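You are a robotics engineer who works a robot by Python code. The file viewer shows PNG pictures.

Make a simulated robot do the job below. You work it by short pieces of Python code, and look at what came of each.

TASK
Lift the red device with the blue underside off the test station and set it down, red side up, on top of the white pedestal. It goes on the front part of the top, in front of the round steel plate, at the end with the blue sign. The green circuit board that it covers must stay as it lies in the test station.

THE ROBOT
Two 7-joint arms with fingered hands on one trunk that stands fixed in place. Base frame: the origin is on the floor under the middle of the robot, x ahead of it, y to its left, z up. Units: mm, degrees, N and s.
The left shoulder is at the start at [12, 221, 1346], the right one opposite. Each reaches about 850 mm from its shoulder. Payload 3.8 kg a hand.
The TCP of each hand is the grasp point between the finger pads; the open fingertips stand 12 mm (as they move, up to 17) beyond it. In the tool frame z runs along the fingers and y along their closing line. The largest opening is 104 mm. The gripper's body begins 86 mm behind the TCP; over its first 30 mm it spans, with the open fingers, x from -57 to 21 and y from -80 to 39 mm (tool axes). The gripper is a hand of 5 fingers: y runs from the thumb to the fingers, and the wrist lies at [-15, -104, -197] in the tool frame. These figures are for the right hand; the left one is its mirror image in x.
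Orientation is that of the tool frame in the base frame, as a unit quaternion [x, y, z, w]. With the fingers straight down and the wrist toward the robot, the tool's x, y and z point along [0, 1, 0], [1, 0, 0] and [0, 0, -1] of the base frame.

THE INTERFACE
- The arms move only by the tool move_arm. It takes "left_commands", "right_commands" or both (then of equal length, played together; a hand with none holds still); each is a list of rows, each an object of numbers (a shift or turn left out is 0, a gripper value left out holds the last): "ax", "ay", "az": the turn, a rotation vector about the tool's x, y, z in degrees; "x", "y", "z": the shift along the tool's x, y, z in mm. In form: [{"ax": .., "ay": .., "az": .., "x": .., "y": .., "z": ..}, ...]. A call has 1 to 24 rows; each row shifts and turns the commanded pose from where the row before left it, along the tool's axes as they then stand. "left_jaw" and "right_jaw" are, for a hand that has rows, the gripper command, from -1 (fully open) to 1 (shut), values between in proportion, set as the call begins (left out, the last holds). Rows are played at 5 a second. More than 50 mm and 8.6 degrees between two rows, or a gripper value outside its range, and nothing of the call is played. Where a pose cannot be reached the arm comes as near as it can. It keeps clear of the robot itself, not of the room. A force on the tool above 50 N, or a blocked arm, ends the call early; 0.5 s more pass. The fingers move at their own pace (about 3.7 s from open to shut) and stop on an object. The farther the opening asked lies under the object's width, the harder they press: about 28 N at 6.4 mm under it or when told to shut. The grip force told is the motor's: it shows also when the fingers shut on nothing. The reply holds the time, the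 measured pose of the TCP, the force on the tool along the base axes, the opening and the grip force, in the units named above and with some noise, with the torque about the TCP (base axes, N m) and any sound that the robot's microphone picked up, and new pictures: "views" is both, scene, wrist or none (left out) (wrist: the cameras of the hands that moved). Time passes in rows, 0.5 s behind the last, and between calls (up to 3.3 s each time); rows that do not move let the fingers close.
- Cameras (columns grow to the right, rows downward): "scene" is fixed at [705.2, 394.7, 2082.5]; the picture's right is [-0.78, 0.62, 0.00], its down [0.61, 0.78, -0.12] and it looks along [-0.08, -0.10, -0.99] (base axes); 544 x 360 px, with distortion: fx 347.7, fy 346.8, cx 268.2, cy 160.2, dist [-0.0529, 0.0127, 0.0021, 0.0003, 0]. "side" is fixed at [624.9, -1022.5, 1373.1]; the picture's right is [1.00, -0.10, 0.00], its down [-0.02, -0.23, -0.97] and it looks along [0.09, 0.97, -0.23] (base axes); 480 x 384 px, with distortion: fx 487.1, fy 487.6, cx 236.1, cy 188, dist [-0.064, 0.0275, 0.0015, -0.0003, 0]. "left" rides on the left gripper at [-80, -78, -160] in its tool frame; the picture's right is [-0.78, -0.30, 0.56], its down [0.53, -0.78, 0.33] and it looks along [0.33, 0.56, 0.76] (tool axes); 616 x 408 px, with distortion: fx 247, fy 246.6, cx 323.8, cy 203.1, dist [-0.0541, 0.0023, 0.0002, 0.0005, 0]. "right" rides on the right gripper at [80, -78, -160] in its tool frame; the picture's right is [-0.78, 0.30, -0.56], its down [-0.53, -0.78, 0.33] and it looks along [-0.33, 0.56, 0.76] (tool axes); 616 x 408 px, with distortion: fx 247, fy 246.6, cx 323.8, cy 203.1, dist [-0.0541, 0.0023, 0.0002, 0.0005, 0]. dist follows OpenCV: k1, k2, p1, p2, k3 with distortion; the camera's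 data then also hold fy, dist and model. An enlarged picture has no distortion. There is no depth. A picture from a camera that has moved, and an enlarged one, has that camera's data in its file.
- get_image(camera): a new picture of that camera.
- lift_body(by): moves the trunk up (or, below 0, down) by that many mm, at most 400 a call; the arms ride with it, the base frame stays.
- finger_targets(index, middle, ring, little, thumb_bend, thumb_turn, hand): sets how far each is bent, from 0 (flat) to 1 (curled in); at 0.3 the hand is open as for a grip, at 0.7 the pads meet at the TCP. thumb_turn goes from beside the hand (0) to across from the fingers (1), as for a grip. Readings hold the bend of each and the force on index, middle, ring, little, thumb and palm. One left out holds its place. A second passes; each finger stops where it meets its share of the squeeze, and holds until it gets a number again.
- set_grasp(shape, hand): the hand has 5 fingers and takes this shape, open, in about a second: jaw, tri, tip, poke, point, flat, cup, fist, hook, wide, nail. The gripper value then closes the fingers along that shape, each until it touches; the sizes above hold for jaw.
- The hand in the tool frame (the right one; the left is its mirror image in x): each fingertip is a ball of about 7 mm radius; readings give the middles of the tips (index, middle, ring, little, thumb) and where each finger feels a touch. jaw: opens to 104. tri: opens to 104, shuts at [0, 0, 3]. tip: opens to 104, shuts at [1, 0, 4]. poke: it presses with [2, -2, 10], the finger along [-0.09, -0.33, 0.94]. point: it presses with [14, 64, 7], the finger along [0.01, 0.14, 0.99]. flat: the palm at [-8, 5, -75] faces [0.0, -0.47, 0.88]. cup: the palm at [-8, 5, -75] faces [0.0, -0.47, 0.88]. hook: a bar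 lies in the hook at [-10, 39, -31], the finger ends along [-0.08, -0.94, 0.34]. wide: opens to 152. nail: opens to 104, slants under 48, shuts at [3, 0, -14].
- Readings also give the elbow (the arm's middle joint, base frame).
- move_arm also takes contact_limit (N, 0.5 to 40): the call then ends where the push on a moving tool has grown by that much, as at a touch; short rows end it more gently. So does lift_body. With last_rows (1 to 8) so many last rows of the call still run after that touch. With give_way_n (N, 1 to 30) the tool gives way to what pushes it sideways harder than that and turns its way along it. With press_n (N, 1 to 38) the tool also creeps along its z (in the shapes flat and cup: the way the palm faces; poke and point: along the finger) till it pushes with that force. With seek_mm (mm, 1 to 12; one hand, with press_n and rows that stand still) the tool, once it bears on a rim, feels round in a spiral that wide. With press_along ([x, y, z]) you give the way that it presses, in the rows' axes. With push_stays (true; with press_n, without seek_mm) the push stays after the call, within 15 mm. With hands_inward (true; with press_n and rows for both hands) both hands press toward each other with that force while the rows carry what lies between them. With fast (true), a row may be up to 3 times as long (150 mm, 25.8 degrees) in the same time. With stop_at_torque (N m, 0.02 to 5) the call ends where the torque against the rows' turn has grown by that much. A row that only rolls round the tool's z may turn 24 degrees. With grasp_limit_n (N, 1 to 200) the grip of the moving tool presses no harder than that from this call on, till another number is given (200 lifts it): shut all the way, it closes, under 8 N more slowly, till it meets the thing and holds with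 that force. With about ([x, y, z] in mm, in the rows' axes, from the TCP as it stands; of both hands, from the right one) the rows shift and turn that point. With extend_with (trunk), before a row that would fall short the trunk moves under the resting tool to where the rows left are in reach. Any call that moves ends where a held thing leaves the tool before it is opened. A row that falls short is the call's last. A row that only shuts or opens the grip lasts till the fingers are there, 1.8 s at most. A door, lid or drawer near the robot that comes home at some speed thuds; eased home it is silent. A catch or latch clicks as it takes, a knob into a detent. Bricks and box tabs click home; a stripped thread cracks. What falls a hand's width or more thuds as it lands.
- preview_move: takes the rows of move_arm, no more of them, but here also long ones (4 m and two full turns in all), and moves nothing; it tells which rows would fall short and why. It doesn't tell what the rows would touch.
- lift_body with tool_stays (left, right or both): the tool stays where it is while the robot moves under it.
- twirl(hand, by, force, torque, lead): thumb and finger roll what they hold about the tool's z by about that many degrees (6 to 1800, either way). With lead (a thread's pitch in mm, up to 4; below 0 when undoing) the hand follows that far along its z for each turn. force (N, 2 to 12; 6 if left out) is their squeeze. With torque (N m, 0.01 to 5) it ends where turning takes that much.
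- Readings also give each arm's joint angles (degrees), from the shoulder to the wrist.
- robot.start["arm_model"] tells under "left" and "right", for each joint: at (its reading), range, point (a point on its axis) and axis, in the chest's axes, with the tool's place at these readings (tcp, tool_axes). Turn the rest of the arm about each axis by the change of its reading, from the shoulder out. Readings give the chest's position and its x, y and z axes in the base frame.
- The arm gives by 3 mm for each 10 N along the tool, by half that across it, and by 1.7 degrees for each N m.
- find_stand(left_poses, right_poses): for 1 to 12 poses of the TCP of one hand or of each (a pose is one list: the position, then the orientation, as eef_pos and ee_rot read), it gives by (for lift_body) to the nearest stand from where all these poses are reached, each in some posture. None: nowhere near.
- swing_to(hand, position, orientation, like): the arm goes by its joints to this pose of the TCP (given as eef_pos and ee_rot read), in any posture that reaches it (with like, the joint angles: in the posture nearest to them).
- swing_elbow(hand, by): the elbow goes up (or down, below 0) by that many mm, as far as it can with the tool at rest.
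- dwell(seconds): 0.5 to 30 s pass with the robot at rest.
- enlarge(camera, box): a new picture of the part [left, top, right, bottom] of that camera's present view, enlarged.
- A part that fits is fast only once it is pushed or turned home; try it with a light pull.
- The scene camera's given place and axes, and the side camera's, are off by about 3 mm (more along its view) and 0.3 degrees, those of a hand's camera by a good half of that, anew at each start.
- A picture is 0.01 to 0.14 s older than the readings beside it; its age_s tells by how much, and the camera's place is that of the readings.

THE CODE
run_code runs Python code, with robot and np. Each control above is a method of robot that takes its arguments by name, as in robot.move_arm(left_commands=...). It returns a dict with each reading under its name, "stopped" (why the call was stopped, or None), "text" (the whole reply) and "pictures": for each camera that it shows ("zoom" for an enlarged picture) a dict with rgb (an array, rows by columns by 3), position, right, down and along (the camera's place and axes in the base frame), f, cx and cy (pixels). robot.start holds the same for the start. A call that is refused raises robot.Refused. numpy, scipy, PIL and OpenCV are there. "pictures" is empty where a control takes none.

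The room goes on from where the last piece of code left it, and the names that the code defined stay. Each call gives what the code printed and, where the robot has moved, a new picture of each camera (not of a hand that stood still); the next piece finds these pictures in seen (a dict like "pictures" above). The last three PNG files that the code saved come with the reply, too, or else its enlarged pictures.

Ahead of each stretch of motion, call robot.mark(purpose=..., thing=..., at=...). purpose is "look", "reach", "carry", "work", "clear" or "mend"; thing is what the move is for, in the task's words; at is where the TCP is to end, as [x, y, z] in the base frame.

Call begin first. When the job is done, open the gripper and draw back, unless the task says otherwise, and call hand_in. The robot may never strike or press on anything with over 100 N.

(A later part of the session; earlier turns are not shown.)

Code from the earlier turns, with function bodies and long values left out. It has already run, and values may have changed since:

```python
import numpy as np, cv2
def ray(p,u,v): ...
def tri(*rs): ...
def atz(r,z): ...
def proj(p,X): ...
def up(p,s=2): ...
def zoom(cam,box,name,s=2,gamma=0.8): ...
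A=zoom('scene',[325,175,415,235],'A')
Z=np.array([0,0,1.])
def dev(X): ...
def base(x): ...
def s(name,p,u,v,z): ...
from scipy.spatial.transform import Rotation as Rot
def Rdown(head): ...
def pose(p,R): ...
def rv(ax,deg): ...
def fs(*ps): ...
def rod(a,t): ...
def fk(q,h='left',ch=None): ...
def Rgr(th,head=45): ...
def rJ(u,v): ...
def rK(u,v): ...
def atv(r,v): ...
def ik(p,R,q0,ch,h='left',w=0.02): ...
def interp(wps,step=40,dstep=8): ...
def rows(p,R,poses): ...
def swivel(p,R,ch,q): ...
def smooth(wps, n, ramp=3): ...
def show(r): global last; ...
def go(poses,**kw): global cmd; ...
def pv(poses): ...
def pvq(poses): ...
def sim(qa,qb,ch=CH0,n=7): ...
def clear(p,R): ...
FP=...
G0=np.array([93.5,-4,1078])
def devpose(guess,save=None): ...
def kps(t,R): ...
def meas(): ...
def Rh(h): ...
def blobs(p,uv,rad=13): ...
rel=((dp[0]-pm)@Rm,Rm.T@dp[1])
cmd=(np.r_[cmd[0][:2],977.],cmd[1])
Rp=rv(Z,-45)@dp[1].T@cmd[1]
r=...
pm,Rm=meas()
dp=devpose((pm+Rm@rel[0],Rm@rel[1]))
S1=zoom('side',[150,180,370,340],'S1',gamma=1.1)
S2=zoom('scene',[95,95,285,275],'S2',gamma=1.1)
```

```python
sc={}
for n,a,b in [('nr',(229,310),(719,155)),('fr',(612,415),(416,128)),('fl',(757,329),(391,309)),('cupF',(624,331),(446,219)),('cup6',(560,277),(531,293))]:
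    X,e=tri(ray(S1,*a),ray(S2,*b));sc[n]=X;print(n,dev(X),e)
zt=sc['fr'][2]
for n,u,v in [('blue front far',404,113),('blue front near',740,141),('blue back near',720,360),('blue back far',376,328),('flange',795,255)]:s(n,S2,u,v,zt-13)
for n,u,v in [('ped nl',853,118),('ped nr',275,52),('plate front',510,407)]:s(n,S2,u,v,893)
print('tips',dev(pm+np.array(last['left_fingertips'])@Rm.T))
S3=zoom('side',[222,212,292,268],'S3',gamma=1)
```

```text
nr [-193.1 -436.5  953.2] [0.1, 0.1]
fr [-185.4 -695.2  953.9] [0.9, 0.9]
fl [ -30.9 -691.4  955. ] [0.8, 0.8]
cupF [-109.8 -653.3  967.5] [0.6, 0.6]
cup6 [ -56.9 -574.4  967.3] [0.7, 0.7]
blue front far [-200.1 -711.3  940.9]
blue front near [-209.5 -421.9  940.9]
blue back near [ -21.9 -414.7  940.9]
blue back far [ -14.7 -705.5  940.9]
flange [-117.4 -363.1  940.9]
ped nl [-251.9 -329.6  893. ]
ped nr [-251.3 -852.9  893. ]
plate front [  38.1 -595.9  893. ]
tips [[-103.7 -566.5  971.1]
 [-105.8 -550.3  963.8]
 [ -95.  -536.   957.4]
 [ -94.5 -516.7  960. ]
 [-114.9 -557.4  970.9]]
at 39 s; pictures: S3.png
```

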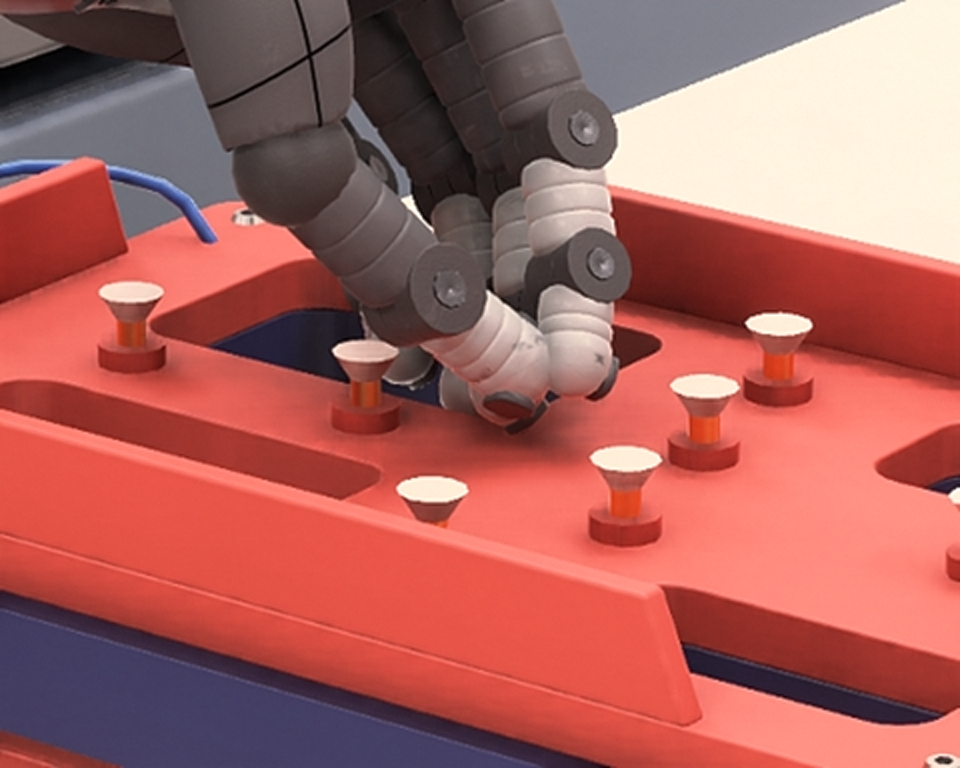

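```python
cmd=meas();pe=base([-120,-535,1100])
ps=smooth([cmd,(cmd[0]+[0,0,40],cmd[1]),(pe,cmd[1])],8,2)
if pv(ps):
    robot.mark(purpose='clear',thing='red device',at=[float(x) for x in pe])
    go(ps,left_jaw=-1)
S1=zoom('side',[150,180,370,340],'S1',gamma=1.1)
S2=zoom('scene',[95,95,285,275],'S2',gamma=1.1)
E2=zoom('scene',[280,140,544,360],'E2')
print(robot.get_image(camera='left')['text'][:400])
```

```text
every row is in reach
left fingertips at the last pose, as now bent (base frame): [[784.0, 123.0, 1096.0], [773.0, 134.0, 1087.0], [770.0, 151.0, 1080.0], [758.0, 167.0, 1083.0], [773.0, 125.0, 1096.0]]
stopped None t 42.2 dev [-118.  -533.4 1094. ]
time: 42.2
left_eef_pos: [773.9, 125.6, 1094.0]
left_ee_rot: [0.403, 0.871, -0.087, 0.268]
left_wrist_force: [-0.7, 0.1, 0.9]
left_torque: [0.03, 0.01, 0.01]
left_grip_width: 100.3
left_grasp_force: 0.2
left_shape: jaw
left_bend: [0.31, 0.3, 0.3, 0.31, 0.25, 0.98]
left_finger forces: [0.0, 0.0, 0.0, 0.0, 0.1, 0.0]
left_fingertips: [[-6.0, 58.5, 3.3], [10.8, 58.7, 4.4], [27.0, 58.8, -0.2], [42.8, 56.4, -19.5], [0.6, -60.3, 1.8]]
left_joint angles: [81.2, 2.7, -21.4, 57.4, 4.6, -79.1, 66.8]
left_elbow: [339.5, 224.3, 1078.6]
right_eef_pos: [468.2, 16.6, 1065.7]
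right_ee_rot: [0.707, 0.707, -0.001, 0.001]
right_wrist_force: [0.5, -0.8, 0.1]
right_torque: [0.04, 0.03, 0.01]
right_grip_width: 103.8
right_grasp_force: 0.0
right_shape: jaw
right_bend: [0.3, 0.3, 0.3, 0.3, 0.3, 0.97]
right_finger forces: [0.0, 0.0, 0.0, 0.0, 0.0, 0.1]
right_fingertips: [[5.9, 57.4, 3.2], [-11.1, 58.5, 3.9], [-27.8, 59.6, -0.2], [-42.9, 57.3, -19.3], [0.5, -59.5, 2.4]]
right_joint angles: [108.7, 24.8, -78.1, 110.7, -113.0, 98.3, -98.5]
right_elbow: [327.5, -315.4, 1191.8]
left joints allow a turn about the tool's z of: [100.0, -30.0]
trunk travel left (down, up): [-216.0, 240.0]
chest position: [14.7, -0.5, 1142.9]
chest axes: [[0.9884, 0.0, -0.1518], [0.0, 1.0, -0.0001], [0.1518, 0.0001, 0.9884]]
taken
at 42 s; pictures: scene, left, side, S1.png, S2.png, E2.png
```

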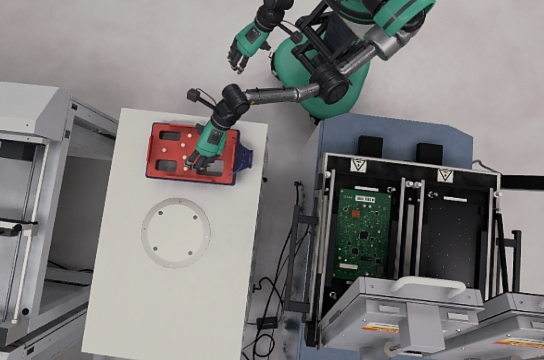

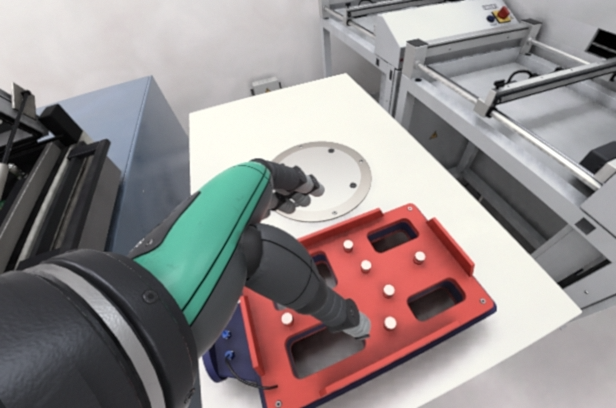

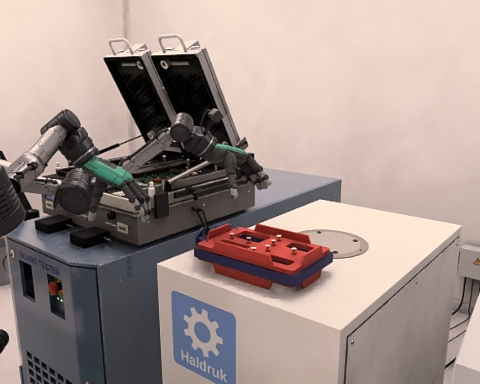

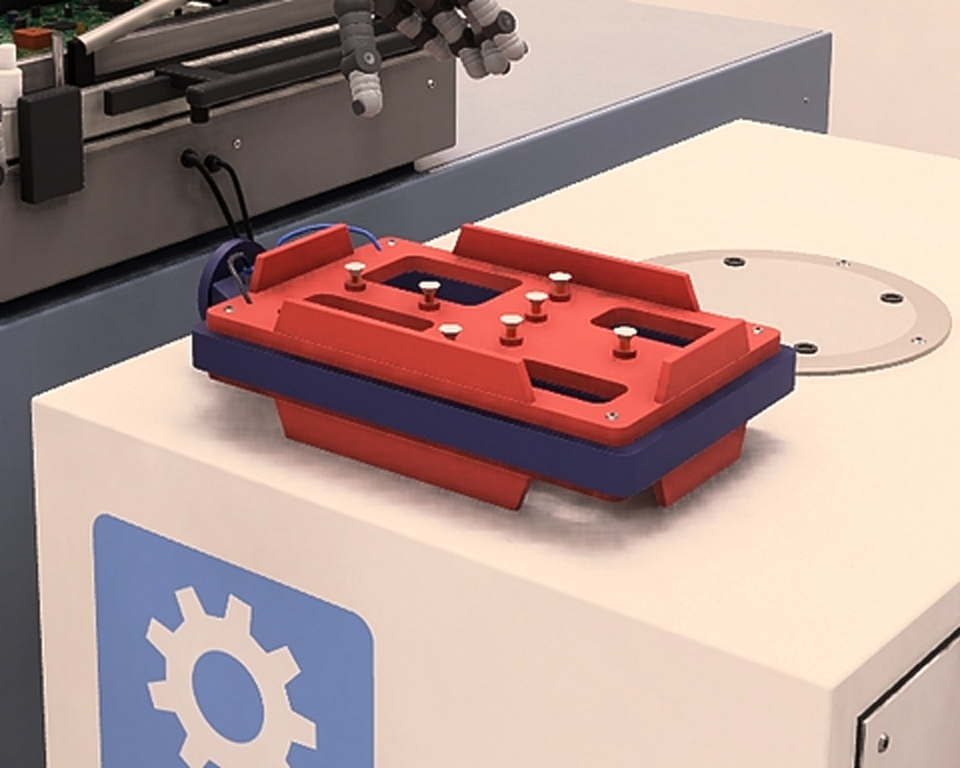

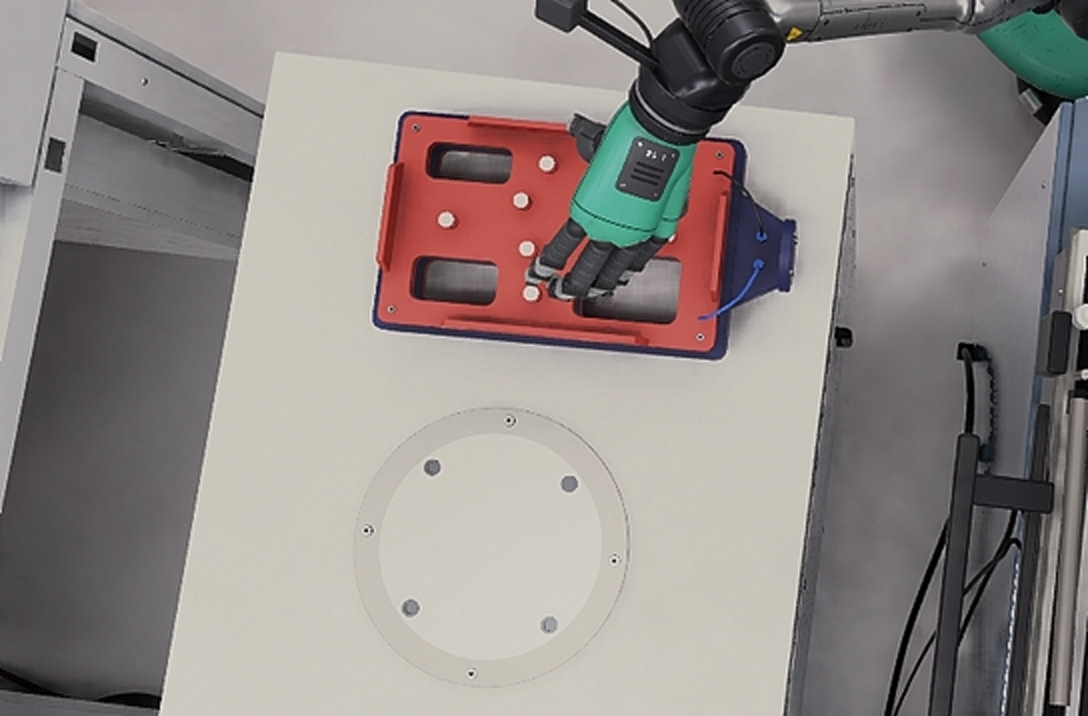

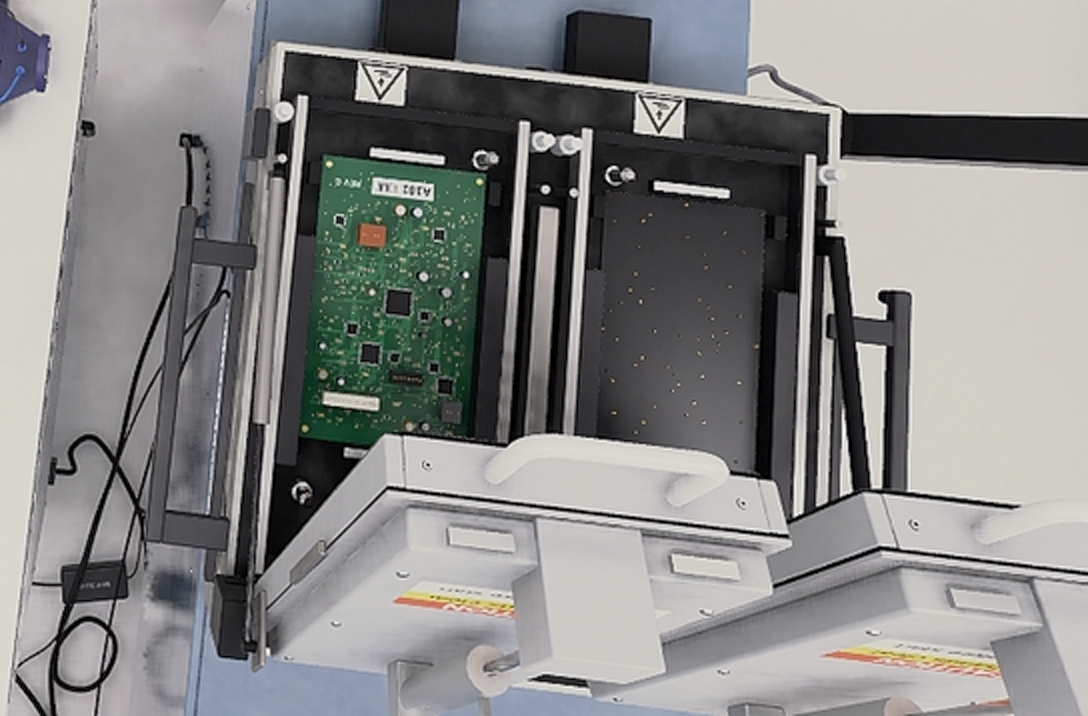

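Request:
hand_in()

```text
Handed in.
```

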